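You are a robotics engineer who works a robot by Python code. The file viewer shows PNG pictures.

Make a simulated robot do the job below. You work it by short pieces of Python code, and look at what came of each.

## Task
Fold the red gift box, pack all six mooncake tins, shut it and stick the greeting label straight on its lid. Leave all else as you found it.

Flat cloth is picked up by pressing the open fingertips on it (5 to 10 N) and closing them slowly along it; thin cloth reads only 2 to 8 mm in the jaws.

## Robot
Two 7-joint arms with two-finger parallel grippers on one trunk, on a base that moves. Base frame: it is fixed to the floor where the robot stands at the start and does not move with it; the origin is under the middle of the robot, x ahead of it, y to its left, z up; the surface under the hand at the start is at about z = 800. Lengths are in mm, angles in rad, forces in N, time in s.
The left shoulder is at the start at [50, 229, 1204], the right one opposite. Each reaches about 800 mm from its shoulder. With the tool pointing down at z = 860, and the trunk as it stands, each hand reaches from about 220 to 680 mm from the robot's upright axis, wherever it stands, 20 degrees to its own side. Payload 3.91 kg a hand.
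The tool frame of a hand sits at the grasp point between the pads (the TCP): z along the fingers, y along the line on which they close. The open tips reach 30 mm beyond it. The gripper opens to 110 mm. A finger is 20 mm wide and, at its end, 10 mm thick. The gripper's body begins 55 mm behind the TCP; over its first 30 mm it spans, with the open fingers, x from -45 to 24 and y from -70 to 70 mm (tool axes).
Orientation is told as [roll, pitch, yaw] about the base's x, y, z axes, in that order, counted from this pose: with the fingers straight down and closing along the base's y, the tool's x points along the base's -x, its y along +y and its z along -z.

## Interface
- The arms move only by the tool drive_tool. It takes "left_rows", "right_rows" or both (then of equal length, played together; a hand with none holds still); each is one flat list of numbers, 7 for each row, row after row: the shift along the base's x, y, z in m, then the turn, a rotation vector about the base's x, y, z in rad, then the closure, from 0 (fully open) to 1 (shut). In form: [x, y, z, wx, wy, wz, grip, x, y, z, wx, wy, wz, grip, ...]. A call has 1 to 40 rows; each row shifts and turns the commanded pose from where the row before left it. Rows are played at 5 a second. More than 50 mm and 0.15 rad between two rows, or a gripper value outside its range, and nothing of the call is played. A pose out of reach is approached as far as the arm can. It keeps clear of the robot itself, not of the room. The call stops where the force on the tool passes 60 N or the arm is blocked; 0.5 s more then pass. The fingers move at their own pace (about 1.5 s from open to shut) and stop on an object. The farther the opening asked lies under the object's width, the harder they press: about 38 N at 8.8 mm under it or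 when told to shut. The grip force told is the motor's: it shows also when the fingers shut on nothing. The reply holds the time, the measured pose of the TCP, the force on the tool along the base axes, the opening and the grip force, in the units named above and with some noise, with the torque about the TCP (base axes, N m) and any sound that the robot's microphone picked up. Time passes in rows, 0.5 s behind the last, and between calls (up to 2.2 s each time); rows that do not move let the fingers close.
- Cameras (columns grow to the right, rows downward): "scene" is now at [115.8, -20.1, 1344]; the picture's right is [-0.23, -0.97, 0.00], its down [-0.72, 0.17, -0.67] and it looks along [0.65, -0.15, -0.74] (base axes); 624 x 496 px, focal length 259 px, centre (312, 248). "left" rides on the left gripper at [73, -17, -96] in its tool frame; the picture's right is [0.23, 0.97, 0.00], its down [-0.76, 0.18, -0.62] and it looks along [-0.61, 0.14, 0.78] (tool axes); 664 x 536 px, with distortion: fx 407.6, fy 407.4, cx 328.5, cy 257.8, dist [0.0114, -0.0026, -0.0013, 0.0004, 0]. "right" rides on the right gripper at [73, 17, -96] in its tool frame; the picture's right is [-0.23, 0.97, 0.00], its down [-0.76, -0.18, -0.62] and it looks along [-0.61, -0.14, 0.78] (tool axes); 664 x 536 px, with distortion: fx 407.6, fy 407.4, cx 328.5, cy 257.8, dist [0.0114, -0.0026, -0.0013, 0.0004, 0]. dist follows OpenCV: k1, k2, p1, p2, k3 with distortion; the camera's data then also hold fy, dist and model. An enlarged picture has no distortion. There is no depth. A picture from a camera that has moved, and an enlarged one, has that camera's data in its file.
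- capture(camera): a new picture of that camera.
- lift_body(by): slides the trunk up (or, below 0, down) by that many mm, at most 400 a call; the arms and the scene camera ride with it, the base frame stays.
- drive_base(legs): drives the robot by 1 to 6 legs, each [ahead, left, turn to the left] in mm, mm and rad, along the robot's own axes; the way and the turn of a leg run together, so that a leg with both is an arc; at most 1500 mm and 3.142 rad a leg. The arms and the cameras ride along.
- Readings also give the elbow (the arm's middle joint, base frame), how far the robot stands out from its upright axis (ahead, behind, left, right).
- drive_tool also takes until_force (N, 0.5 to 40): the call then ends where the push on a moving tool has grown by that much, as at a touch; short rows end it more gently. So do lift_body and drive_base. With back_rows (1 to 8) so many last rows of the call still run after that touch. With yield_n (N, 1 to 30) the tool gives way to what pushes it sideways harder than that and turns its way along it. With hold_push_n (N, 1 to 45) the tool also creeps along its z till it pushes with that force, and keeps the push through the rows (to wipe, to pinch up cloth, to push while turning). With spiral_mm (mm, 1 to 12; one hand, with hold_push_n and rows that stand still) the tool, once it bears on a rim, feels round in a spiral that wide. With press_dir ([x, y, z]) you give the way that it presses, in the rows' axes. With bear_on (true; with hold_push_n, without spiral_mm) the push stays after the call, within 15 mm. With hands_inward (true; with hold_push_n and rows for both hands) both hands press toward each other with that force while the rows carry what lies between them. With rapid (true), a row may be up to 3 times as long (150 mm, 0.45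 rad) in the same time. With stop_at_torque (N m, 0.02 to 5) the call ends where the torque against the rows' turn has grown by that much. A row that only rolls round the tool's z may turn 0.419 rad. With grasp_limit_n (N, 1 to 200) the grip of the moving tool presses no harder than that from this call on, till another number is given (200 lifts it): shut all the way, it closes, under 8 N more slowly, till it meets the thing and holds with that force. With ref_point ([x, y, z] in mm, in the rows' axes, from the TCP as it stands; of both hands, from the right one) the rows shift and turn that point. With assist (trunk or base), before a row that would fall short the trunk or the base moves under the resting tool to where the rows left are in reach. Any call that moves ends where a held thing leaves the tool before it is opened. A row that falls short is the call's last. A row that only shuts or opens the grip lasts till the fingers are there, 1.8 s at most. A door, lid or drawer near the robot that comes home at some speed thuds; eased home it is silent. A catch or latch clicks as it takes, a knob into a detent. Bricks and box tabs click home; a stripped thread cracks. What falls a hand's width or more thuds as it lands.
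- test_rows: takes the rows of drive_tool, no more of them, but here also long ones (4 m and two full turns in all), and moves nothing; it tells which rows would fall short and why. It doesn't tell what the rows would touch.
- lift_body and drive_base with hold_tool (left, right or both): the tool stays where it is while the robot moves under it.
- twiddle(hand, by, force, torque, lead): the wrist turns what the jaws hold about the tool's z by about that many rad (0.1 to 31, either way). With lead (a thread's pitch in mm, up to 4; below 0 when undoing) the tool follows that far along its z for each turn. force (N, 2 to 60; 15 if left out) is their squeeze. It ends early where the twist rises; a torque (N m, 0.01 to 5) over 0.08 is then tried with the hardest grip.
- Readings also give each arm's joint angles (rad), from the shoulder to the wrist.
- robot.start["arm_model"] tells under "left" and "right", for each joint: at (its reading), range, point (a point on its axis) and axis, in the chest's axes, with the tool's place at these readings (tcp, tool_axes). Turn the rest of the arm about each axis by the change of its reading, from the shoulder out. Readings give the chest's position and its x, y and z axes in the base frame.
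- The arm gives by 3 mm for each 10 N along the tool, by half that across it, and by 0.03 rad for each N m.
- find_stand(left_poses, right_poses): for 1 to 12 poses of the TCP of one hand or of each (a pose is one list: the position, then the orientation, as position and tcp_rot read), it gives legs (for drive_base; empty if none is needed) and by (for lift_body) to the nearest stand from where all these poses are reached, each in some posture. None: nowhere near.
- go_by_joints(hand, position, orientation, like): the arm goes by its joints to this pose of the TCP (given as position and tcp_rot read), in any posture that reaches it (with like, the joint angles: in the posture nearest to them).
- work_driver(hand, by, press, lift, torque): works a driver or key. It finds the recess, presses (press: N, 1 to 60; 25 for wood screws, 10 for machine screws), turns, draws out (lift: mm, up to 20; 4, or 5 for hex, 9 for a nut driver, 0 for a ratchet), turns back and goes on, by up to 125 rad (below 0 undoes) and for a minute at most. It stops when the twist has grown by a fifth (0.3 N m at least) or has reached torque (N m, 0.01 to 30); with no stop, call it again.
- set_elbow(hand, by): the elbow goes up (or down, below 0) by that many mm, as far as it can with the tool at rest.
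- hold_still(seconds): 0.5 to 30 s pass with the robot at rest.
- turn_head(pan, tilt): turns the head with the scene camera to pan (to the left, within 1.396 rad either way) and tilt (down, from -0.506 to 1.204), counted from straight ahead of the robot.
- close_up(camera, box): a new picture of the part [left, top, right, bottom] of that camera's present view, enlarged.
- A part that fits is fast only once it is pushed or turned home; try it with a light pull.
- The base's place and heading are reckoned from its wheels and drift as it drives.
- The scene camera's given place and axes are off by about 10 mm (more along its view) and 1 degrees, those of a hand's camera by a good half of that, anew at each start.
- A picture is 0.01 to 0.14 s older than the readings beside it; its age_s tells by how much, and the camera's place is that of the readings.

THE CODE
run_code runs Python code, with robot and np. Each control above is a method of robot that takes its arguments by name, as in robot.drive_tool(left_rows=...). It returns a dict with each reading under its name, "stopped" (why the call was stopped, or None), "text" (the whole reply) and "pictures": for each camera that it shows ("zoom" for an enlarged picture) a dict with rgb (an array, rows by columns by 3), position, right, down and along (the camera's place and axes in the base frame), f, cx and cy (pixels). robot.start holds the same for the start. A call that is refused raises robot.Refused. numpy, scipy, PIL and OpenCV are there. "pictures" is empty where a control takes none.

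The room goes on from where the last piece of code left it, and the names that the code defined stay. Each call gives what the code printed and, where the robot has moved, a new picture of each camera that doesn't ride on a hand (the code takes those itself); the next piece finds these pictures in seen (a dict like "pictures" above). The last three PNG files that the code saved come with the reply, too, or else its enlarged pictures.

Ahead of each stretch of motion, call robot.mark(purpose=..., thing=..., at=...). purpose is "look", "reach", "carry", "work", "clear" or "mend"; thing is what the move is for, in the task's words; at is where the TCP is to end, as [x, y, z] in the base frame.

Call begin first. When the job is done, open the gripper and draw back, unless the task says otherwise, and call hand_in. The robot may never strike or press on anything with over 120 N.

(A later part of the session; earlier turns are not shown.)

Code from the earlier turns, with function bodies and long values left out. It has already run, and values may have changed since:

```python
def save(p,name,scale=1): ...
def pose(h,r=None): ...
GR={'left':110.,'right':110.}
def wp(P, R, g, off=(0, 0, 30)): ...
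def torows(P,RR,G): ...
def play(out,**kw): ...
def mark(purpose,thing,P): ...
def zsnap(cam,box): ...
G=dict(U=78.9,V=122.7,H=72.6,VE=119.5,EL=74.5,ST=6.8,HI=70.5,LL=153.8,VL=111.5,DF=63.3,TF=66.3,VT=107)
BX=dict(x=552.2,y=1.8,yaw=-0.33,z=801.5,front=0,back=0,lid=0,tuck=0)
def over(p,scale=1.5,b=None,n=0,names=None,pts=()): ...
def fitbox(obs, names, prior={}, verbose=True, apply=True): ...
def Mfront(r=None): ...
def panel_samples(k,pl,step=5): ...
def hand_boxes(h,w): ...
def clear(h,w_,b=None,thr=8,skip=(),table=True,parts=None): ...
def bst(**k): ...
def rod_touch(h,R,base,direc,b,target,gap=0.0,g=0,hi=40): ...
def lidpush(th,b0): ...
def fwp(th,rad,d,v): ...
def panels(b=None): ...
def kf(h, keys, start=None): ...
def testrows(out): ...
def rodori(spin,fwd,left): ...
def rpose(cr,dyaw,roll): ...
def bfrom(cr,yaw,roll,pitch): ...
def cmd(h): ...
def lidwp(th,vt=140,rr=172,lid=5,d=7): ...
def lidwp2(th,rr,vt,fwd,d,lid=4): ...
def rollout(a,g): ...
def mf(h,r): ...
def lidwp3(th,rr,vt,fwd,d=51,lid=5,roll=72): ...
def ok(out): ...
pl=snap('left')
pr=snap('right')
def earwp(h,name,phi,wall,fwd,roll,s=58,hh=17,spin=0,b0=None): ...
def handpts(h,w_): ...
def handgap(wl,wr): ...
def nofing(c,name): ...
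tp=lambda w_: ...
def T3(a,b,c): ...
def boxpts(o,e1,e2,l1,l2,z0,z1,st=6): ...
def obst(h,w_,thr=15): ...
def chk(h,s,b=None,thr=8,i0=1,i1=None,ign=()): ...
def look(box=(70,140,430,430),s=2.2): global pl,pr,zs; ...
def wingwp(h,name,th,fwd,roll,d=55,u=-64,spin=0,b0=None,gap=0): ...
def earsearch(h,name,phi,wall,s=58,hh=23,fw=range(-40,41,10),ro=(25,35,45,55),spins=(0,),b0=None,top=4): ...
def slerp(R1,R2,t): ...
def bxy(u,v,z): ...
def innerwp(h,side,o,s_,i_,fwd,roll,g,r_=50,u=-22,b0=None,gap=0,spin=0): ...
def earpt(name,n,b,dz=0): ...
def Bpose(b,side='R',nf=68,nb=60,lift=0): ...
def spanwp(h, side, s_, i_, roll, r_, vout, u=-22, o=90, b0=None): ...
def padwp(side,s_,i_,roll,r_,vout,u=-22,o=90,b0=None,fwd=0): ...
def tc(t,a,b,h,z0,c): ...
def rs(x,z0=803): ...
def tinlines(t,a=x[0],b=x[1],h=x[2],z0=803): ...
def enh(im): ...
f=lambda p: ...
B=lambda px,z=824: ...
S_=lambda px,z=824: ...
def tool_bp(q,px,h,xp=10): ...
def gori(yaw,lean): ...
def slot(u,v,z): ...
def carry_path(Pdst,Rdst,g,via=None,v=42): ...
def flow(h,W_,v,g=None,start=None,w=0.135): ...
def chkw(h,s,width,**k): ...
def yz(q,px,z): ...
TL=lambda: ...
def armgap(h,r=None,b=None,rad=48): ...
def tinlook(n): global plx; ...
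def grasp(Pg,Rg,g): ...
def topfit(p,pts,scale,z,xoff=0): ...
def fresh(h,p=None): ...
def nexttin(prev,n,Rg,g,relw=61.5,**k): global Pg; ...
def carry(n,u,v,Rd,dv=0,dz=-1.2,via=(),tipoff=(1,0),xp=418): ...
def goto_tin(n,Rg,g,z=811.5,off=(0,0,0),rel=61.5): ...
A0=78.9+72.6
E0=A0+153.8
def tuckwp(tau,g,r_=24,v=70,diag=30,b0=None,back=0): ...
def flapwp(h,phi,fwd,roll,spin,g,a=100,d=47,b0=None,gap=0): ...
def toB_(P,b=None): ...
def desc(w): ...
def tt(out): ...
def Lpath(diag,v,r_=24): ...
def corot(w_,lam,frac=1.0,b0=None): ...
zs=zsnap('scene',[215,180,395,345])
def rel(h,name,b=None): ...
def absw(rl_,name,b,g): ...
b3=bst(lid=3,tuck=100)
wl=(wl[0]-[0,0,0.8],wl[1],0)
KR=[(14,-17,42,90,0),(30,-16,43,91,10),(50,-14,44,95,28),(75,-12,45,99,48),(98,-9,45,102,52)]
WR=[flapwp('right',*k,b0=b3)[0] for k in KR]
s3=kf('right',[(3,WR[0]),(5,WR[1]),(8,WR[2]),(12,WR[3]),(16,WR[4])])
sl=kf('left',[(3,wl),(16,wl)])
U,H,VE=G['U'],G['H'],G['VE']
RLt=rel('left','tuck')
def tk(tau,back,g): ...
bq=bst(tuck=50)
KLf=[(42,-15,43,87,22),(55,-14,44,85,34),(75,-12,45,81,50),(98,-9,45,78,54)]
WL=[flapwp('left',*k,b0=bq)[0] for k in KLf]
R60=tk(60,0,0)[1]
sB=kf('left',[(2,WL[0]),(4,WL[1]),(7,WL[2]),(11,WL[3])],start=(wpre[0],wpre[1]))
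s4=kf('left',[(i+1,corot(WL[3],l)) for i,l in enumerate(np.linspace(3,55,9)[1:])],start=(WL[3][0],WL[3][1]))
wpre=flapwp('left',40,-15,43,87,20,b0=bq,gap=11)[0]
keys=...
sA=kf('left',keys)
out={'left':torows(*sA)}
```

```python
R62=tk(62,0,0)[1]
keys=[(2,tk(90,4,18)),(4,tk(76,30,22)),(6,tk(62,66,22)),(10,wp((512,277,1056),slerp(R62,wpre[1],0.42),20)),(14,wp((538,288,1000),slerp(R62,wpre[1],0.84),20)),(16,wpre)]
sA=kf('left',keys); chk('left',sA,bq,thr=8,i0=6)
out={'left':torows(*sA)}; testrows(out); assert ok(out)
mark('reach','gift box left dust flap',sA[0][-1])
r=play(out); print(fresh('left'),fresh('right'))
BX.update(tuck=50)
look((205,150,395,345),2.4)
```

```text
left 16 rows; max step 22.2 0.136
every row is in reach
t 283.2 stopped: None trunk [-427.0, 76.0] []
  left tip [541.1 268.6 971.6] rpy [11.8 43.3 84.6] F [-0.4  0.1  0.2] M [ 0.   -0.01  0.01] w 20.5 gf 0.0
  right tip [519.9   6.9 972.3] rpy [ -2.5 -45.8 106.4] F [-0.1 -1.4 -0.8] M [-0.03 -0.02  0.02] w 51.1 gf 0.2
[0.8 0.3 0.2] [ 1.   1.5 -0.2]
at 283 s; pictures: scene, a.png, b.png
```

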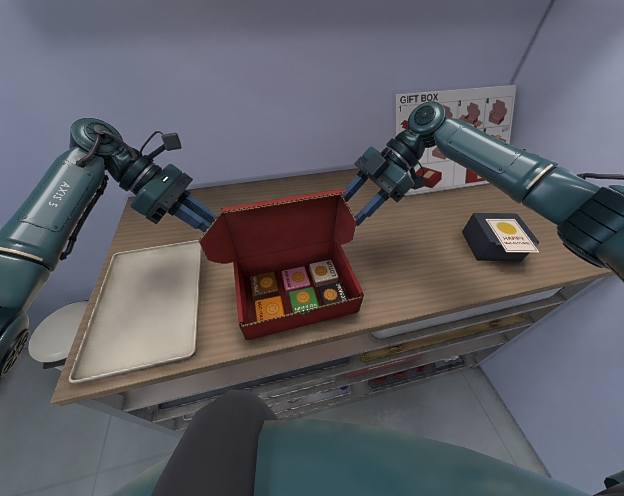

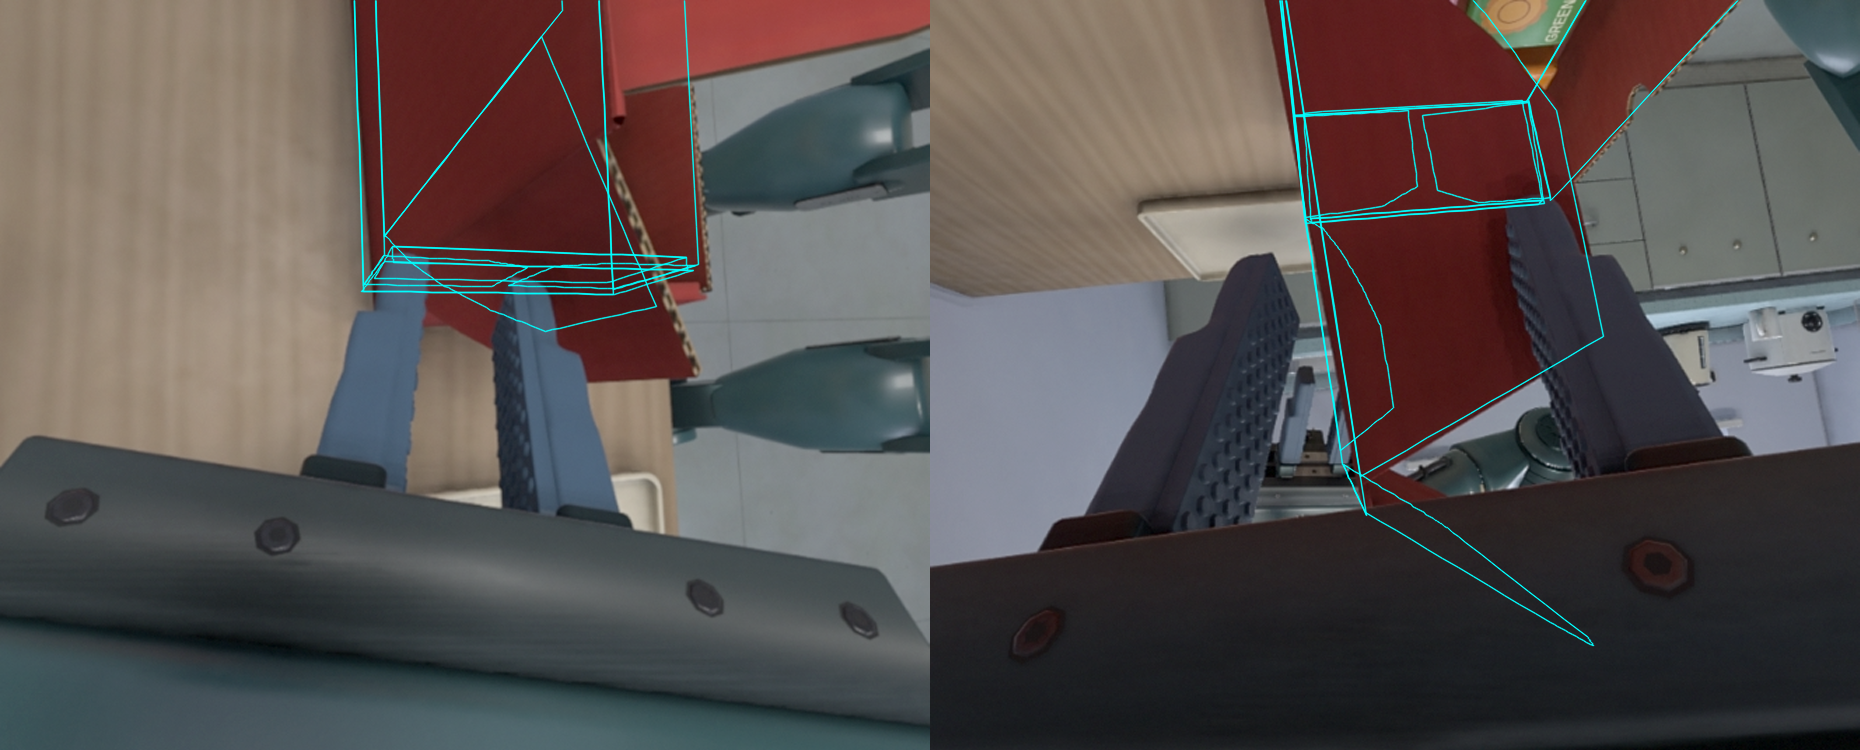

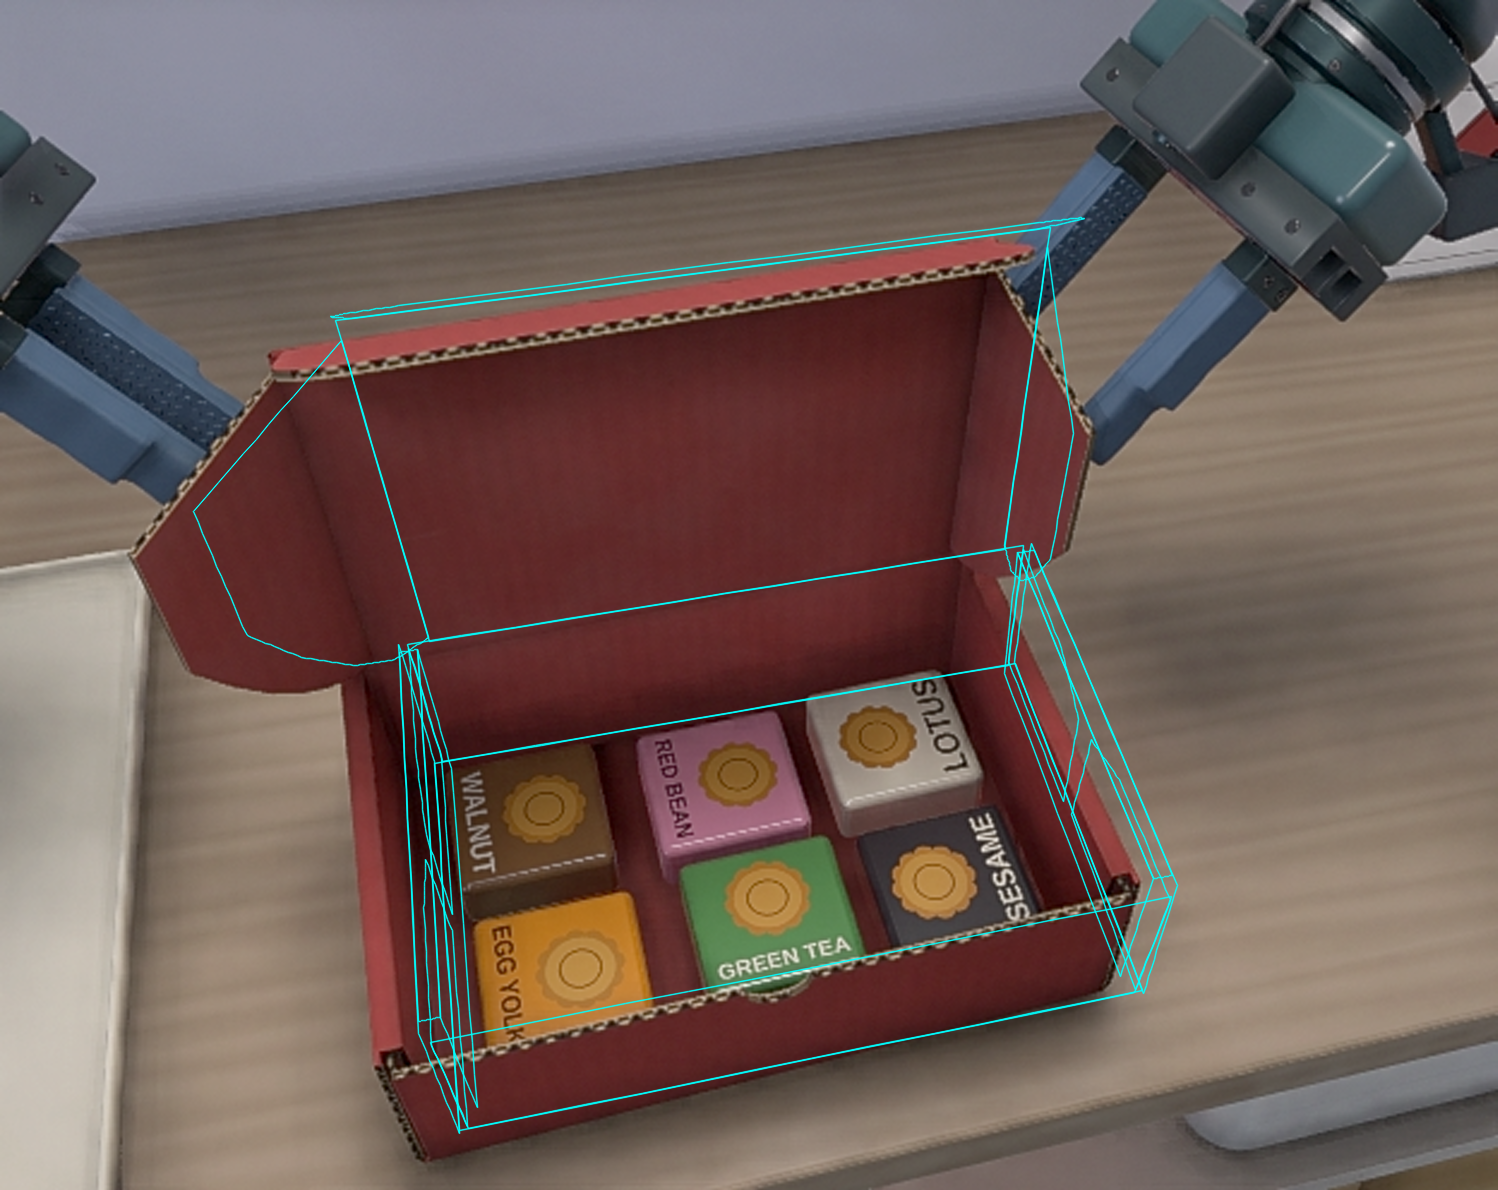

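```python
fitbox([(zs,2.4,'front',-U-H,-VE,0,1130,899),(zs,2.4,'front',-U-H,VE,0,392,1073),(zs,2.4,'base',-U,-122.7,0,1107,988),(zs,2.4,'base',-U,122.7,0,424,1160),(zs,2.4,'lid',E0,-111.5,0,1000,243),(zs,2.4,'lid',E0,111.5,0,271,355),
 (zs,2.4,'dL',A0+124,111.5+63.3,0,133,555),(zs,2.4,'dR',A0+124,-111.5-63.3,0,1092,430),(pl,1.4,'dL',A0+124,111.5+63.3,0,696,372),(pl,1.4,'dL',A0+146,111.5,0,600,138),(pl,1.4,'lid',E0,111.5,0,616,122)],['x','y','yaw','lid','dL','dR'])
BX['tuck']=55
save(np.hstack([over(pl,1.4),over(pr,1.4)]),'a.png'); save(over(zs,2.4),'b.png')
for h in('left','right'): print(h,clear(h,(*pose(h),GR[h]),thr=25))
```

```text
{'x': 460.95, 'y': 130.23, 'yaw': 1.28, 'lid': 4.38, 'dL': 40.45, 'dR': 76.88} resid mm [ 0.9 -0.8 -0.5 -0.3  0.1  0.9 -0.2 -0.4 -1.4 -1.3  0.1 -0.5 -0.3 -0.3  0.4  1.2  0.6 -0.  -0.5 -0.2  1.1 -0.6]
left [('tip+', 'lid', 19.8), ('tip-', 'lid', 24.5), ('tip+', 'dL', 8.1), ('fin+', 'dL', 20.9), ('tip-', 'dL', 24.5)]
right [('tip-', 'lid', 7.4), ('fin-', 'lid', 19.7), ('tip+', 'dR', 0.1), ('fin+', 'dR', 17.9), ('tip-', 'dR', 7.5), ('fin-', 'dR', 19.7)]
at 283 s; pictures: a.png, b.png
```

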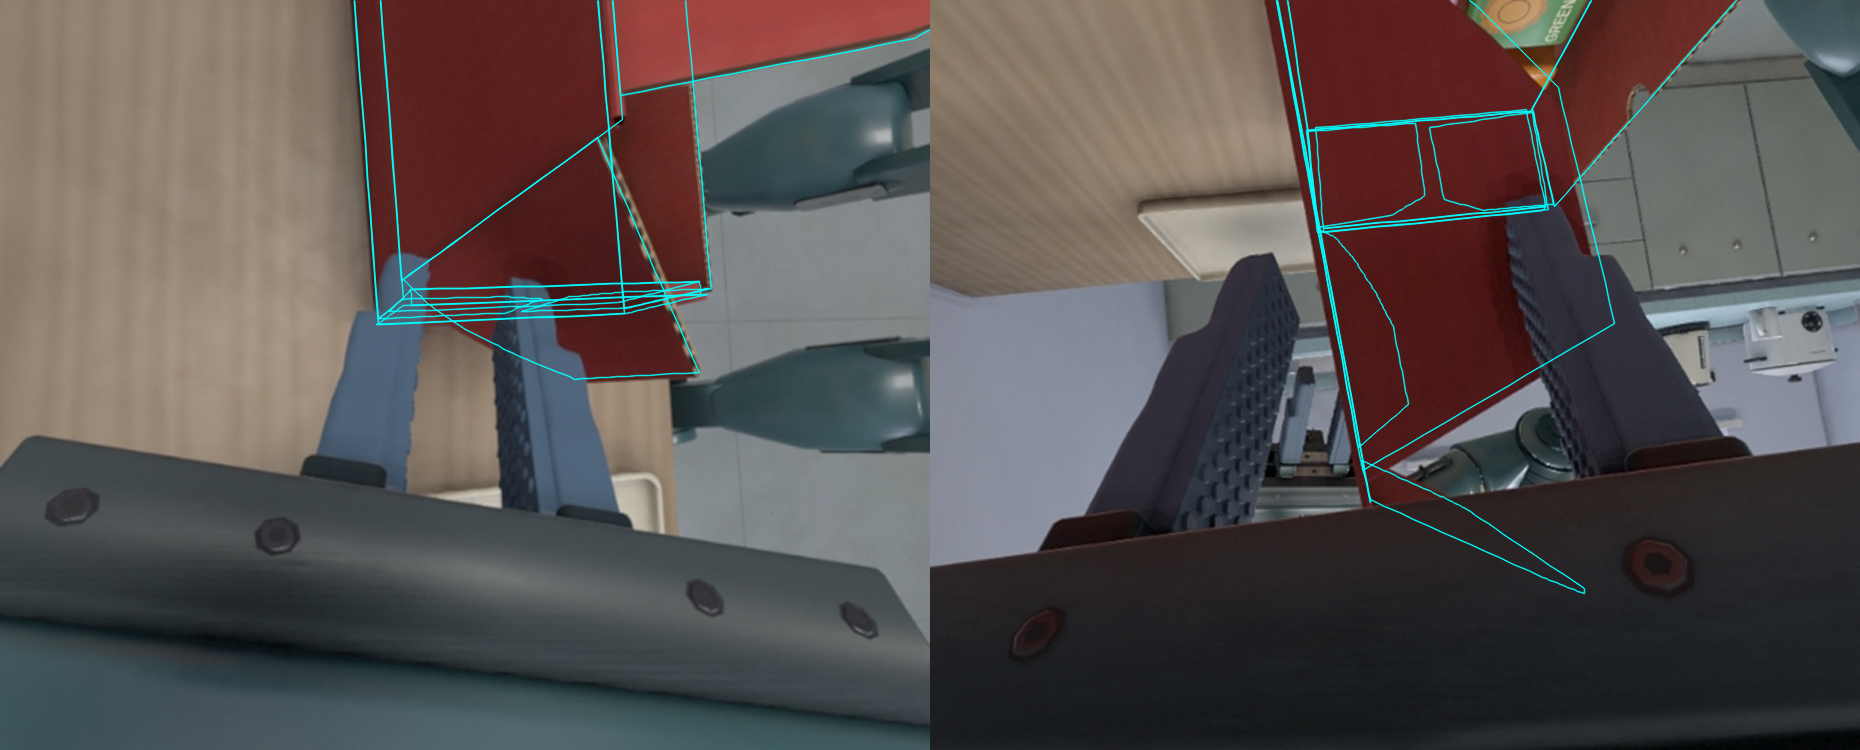

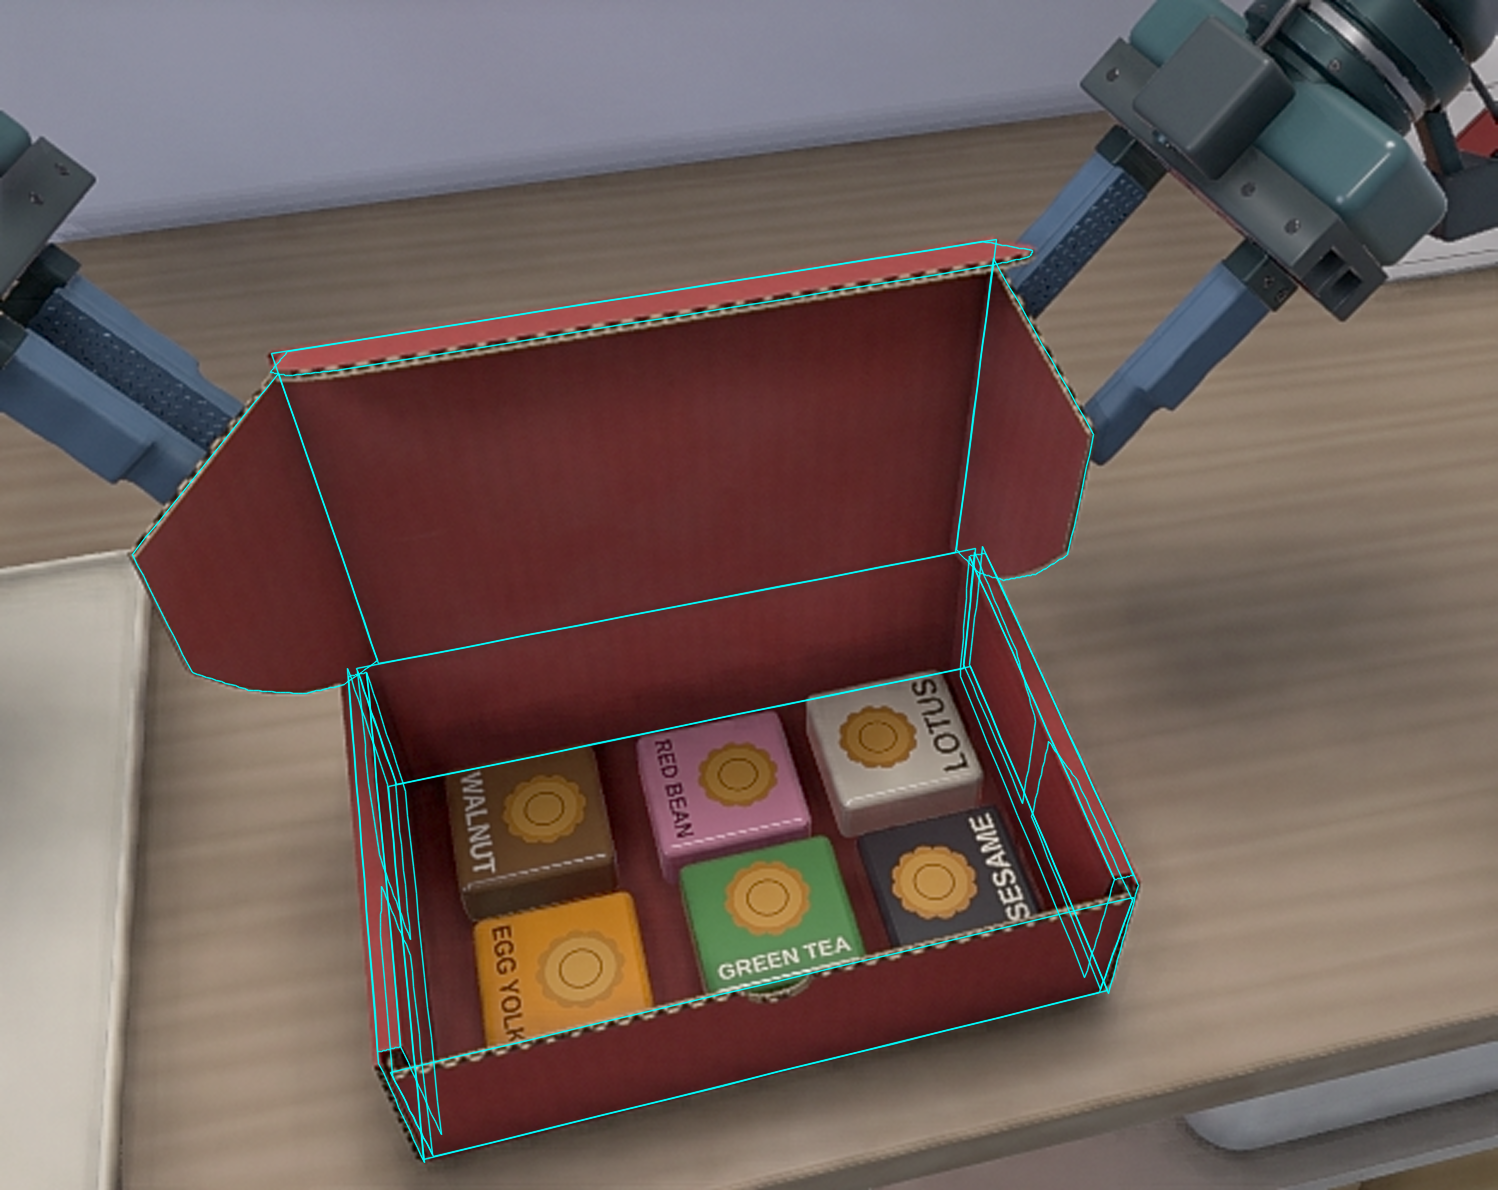

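```python
bq=bst(lid=5)
KLf=[(48,-14,43,86,32),(60,-13,44,84,42),(75,-12,45,81,51),(98,-8,45,78,53)]
WL=[flapwp('left',*k,b0=bq,d=45)[0] for k in KLf]
wR=flapwp('right',98,-8,45,102,53,b0=bq,d=45)[0]
sB=kf('left',[(3,WL[0]),(5,WL[1]),(8,WL[2]),(12,WL[3])]); sR=kf('right',[(7,(*pose('right'),52)),(12,wR)])
for k,w_ in zip(KLf,WL): print(k,desc(w_),clear('left',w_,dict(bq,dL=k[0]),thr=8))
print(desc(wR),clear('right',wR,dict(bq,dR=98),thr=8))
out={'left':torows(*sB),'right':torows(*sR)}; testrows(out); assert ok(out)
mark('work','gift box dust flaps',sB[0][-1])
r=play(out); print(fresh('left'),fresh('right'))
BX.update(lid=5,dL=98,dR=98)
look((205,160,385,345),2.4)
```

```text
(48, -14, 43, 86, 32) tip [522. 275. 969.] z [-0.23 -0.67 -0.71] y [-0.97  0.19  0.13] g 32 wrist [ 572.  422. 1125.] [('tip+', 'dL', 0.1)]
(60, -13, 44, 84, 42) tip [520. 267. 969.] z [-0.21 -0.68 -0.7 ] y [-0.97  0.21  0.09] g 42 wrist [ 566.  417. 1123.] [('tip+', 'dL', 0.1)]
(75, -12, 45, 81, 51) tip [518. 254. 969.] z [-0.19 -0.7  -0.69] y [-0.97  0.23  0.03] g 51 wrist [ 560.  408. 1122.] [('tip+', 'dL', 0.0)]
(98, -8, 45, 78, 53) tip [515. 237. 972.] z [-0.12 -0.7  -0.7 ] y [-0.97  0.22 -0.05] g 53 wrist [ 542.  392. 1126.] [('tip+', 'dL', 0.0)]
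tip [520.  25. 972.] z [-0.15  0.7  -0.7 ] y [-0.96 -0.26 -0.05] g 53 wrist [ 554. -128. 1126.] [('tip+', 'dR', 0.0)]
left 12 rows; max step 10.6 0.023
right 12 rows; max step 4.7 0.005
every row is in reach
t 286.2 stopped: None trunk [-427.0, 76.0] []
  left tip [515.3 238.2 971.7] rpy [-4.7 45.6 73.6] F [-0.   1.9  0.6] M [-0.   -0.02 -0.06] w 53.4 gf 1.2
  right tip [520.   23.1 972.6] rpy [ -4.6 -45.4 108.4] F [ 0.  -2.   0.8] M [-0.05 -0.01  0.09] w 52.5 gf 0.5
[-0.5 -1.  -0.2] [-1.1  0.1 -0.1]
at 286 s; pictures: scene, a.png, b.png
```

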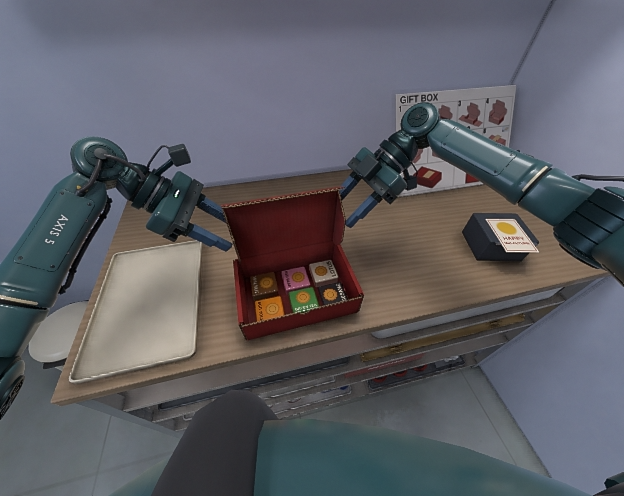

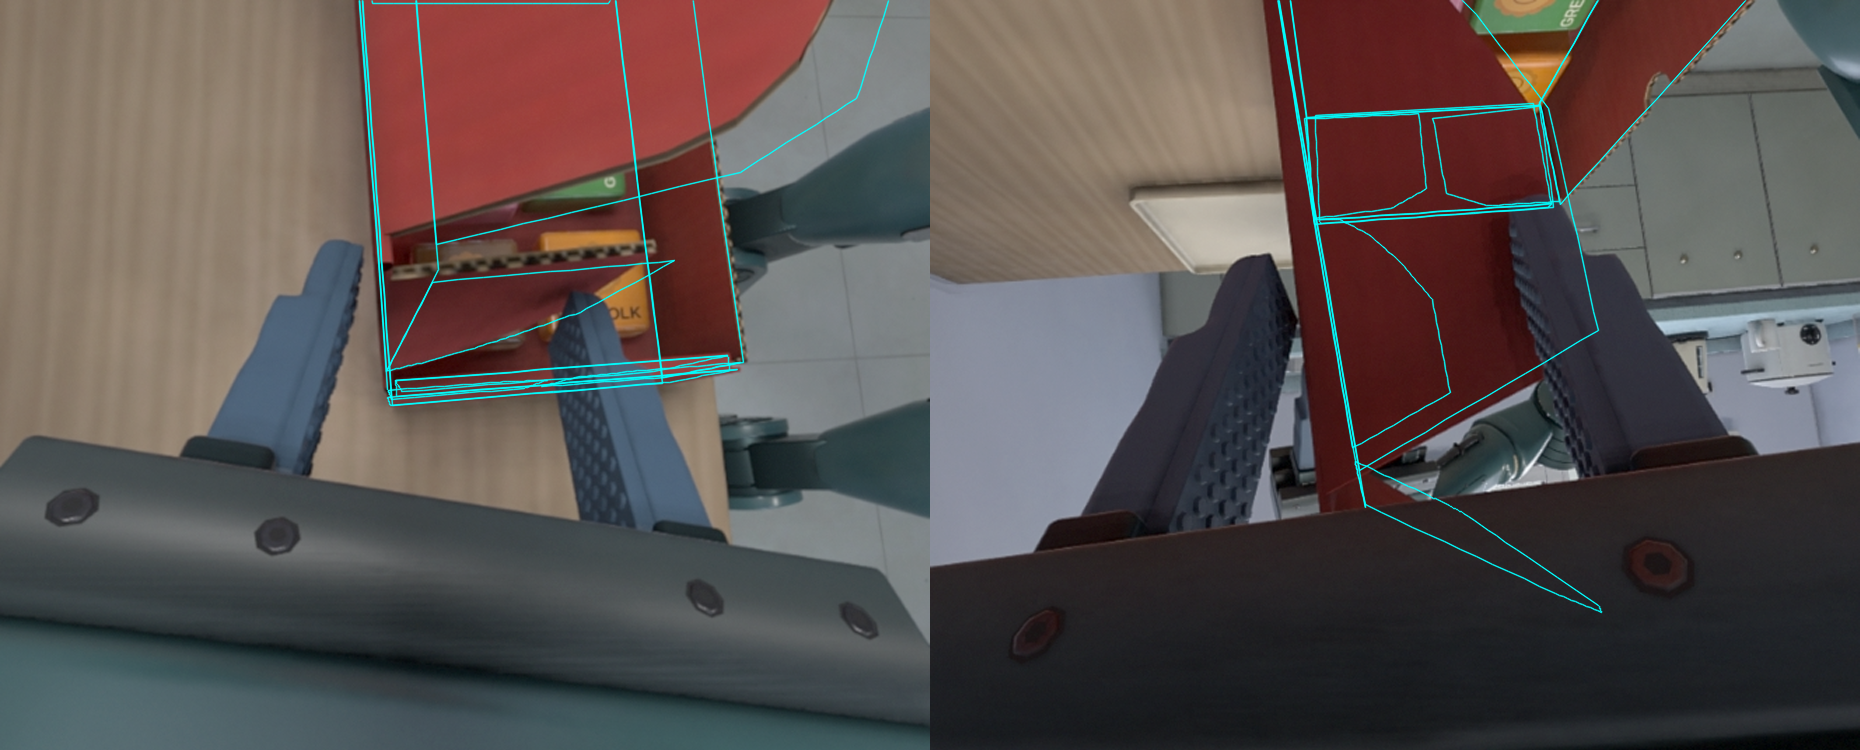

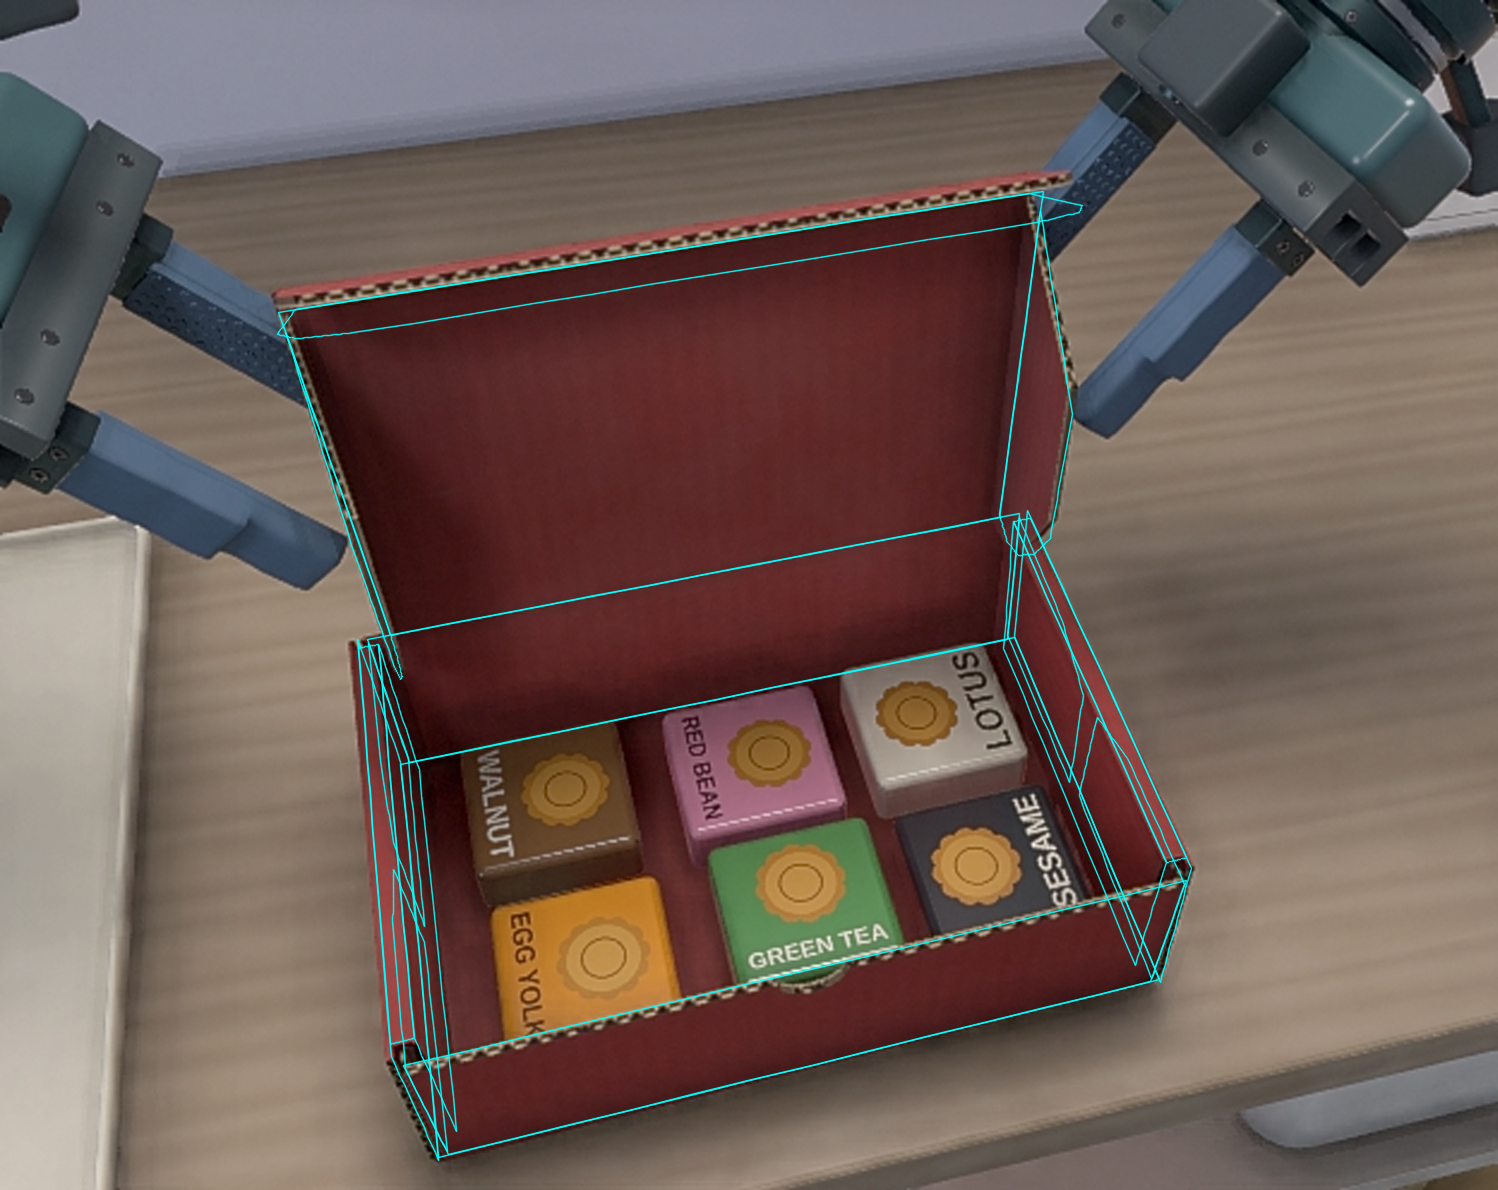

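```python
wl0=(*pose('left'),50); wr0=(*pose('right'),50)
lams=[7,11,16,22,28,34,40,46,51,55,57]
sl=kf('left',[(i+1,corot(wl0,l,0.8)) for i,l in enumerate(lams)]); sr=kf('right',[(i+1,corot(wr0,l,0.8)) for i,l in enumerate(lams)])
for h,s in(('left',sl),('right',sr)):
    w_=(s[0][-1],s[1][-1],50); print(desc(w_),clear(h,w_,bst(lid=54),thr=14),obst(h,w_))
out={'left':torows(*sl),'right':torows(*sr)}; testrows(out); assert ok(out)
mark('work','gift box lid',sl[0][-1])
r=play(out); print(fresh('left'),fresh('right'))
BX.update(lid=54)
look((205,190,385,350),2.4)
```

```text
tip [447. 236. 916.] z [ 0.38 -0.69 -0.61] y [-0.69  0.23 -0.69] g 50 wrist [ 364.  388. 1051.] [('tip-', 'lid', 1.8), ('fin-', 'lid', 8.6), ('tip+', 'oL', 12.4), ('tip+', 'sL', 12.4), ('tip+', 'iL', 13.2), ('tip+', 'dL', 0.4), ('tip-', 'dL', 4.6), ('fin-', 'dL', 8.7)] []
tip [451.  22. 916.] z [ 0.35  0.71 -0.61] y [-0.68 -0.25 -0.69] g 50 wrist [ 374. -134. 1050.] [('tip-', 'lid', 1.5), ('fin-', 'lid', 8.0), ('tip+', 'oR', 12.3), ('tip+', 'sR', 12.3), ('tip+', 'dR', 2.7), ('tip-', 'dR', 2.8), ('fin-', 'dR', 8.0)] []
left 11 rows; max step 12.1 0.084
right 11 rows; max step 12.2 0.084
every row is in reach
t 288.9 stopped: None trunk [-427.0, 76.0] []
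  left tip [447.8 236.6 918.2] rpy [-48.2  23.3  47.8] F [0.3 2.  2.4] M [-0.08 -0.05 -0.01] w 51.1 gf 1.5
  right tip [450.1  22.3 916.4] rpy [-48.3 -23.5 134.5] F [-0.1 -1.4  0.5] M [-0.05 -0.03 -0.01] w 50.6 gf 0.5
[-1.3 -1.3 -0.7] [-0.6  1.4  0.2]
at 289 s; pictures: scene, a.png, b.png
```

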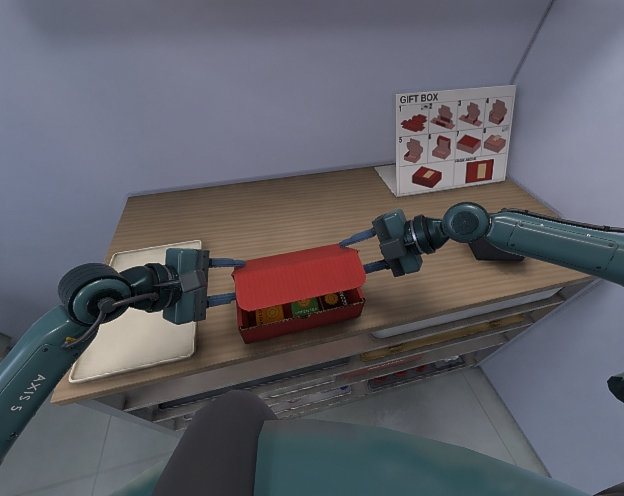

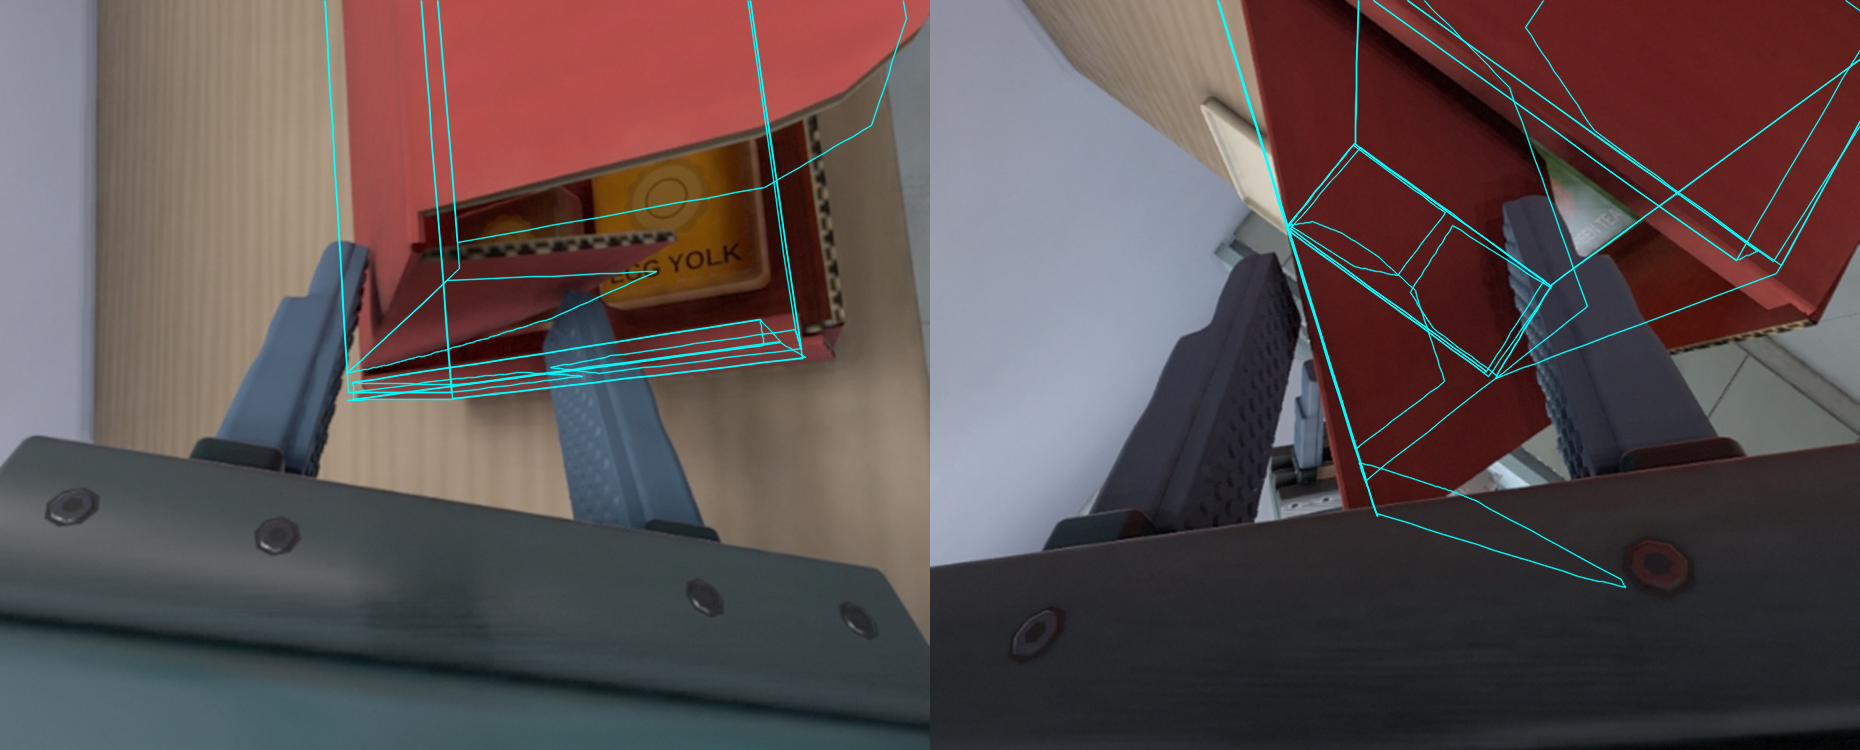

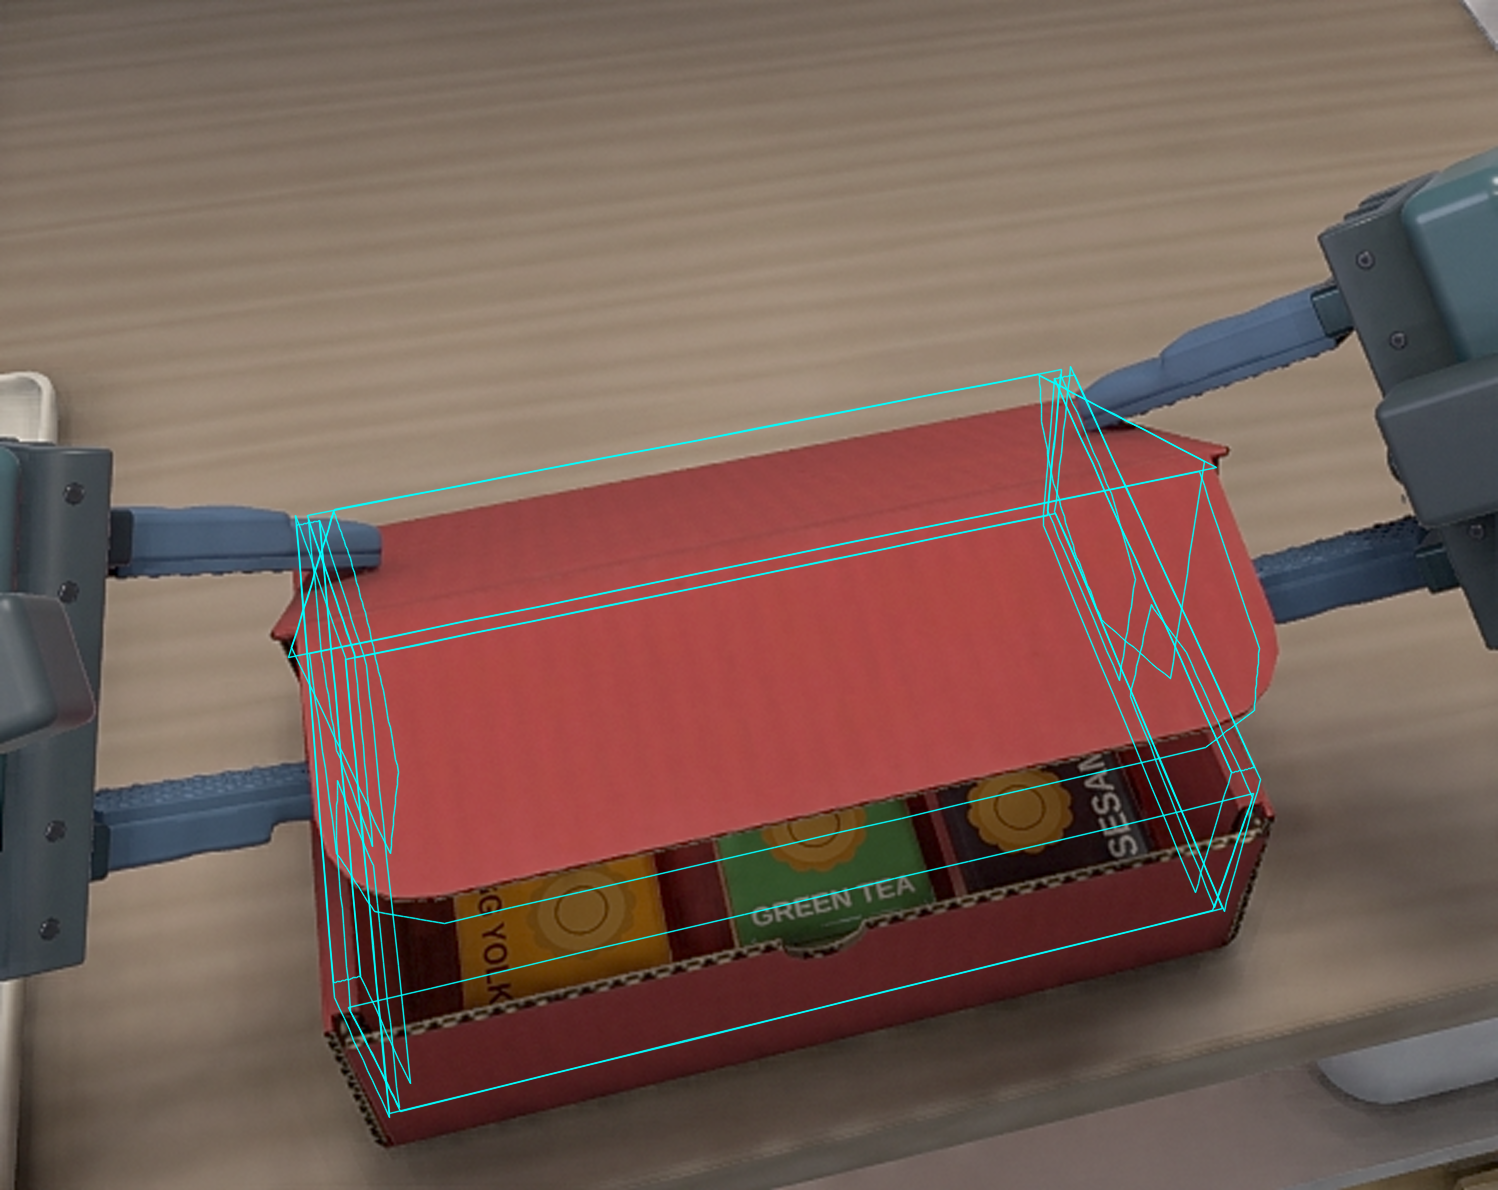

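```python
fitbox([(zs,2.4,'front',-U-H,-VE,0,1262,826),(zs,2.4,'front',-U-H,VE,0,344,1043),(zs,2.4,'base',-U,-122.7,0,1228,943),(zs,2.4,'base',-U,122.7,0,388,1146),(zs,2.4,'lid',E0,-111.5,0,1228,452),(zs,2.4,'lid',E0,111.5,0,274,634),
 (pl,1.4,'dL',A0+124,111.5+63.3,0,676,237),(pl,1.4,'lid',E0,111.5,0,420,244),(pl,1.4,'tuck',E0,107,0,422,213),(zs,2.4,'tuck',E0+66.3,87,0,430,901),(zs,2.4,'tuck',E0+66.3,-87,0,1215,728),(pl,1.4,'front',-U-H,VE,0,838,331)],['x','y','yaw','lid','dL','tuck'])
save(np.hstack([over(pl,1.4),over(pr,1.4)]),'a.png'); save(over(zs,2.4),'b.png')
for h in('left','right'): print(h,clear(h,(*pose(h),GR[h]),thr=15))
z=zsnap('scene',[445,120,520,190]); save(z,'c.png',2)
```

```text
{'x': 450.6, 'y': 130.2, 'yaw': 0.81, 'lid': 49.09, 'dL': 101.89, 'tuck': 56.36} resid mm [ 1.2  1.1  0.9  0.1  1.8 -0.1  0.2  0.2 -0.9 -0.8  0.4  0.1 -1.9  0.6  1.   2.   0.4  2.3 -0.2  0.2  0.1 -0.   0.3 -1.4]
left [('tip-', 'lid', 0.5), ('fin-', 'lid', 6.0), ('tip+', 'oL', 14.3), ('tip+', 'sL', 14.3), ('tip+', 'iL', 14.7), ('tip+', 'dL', 3.1), ('tip-', 'dL', 4.2), ('fin-', 'dL', 5.9)]
right [('tip-', 'lid', 0.2), ('fin-', 'lid', 5.1), ('tip+', 'oR', 13.2), ('tip+', 'sR', 13.2), ('tip+', 'iR', 14.3), ('tip+', 'dR', 1.0), ('tip-', 'dR', 3.2), ('fin-', 'dR', 5.1)]
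at 289 s; pictures: a.png, b.png, c.png
```

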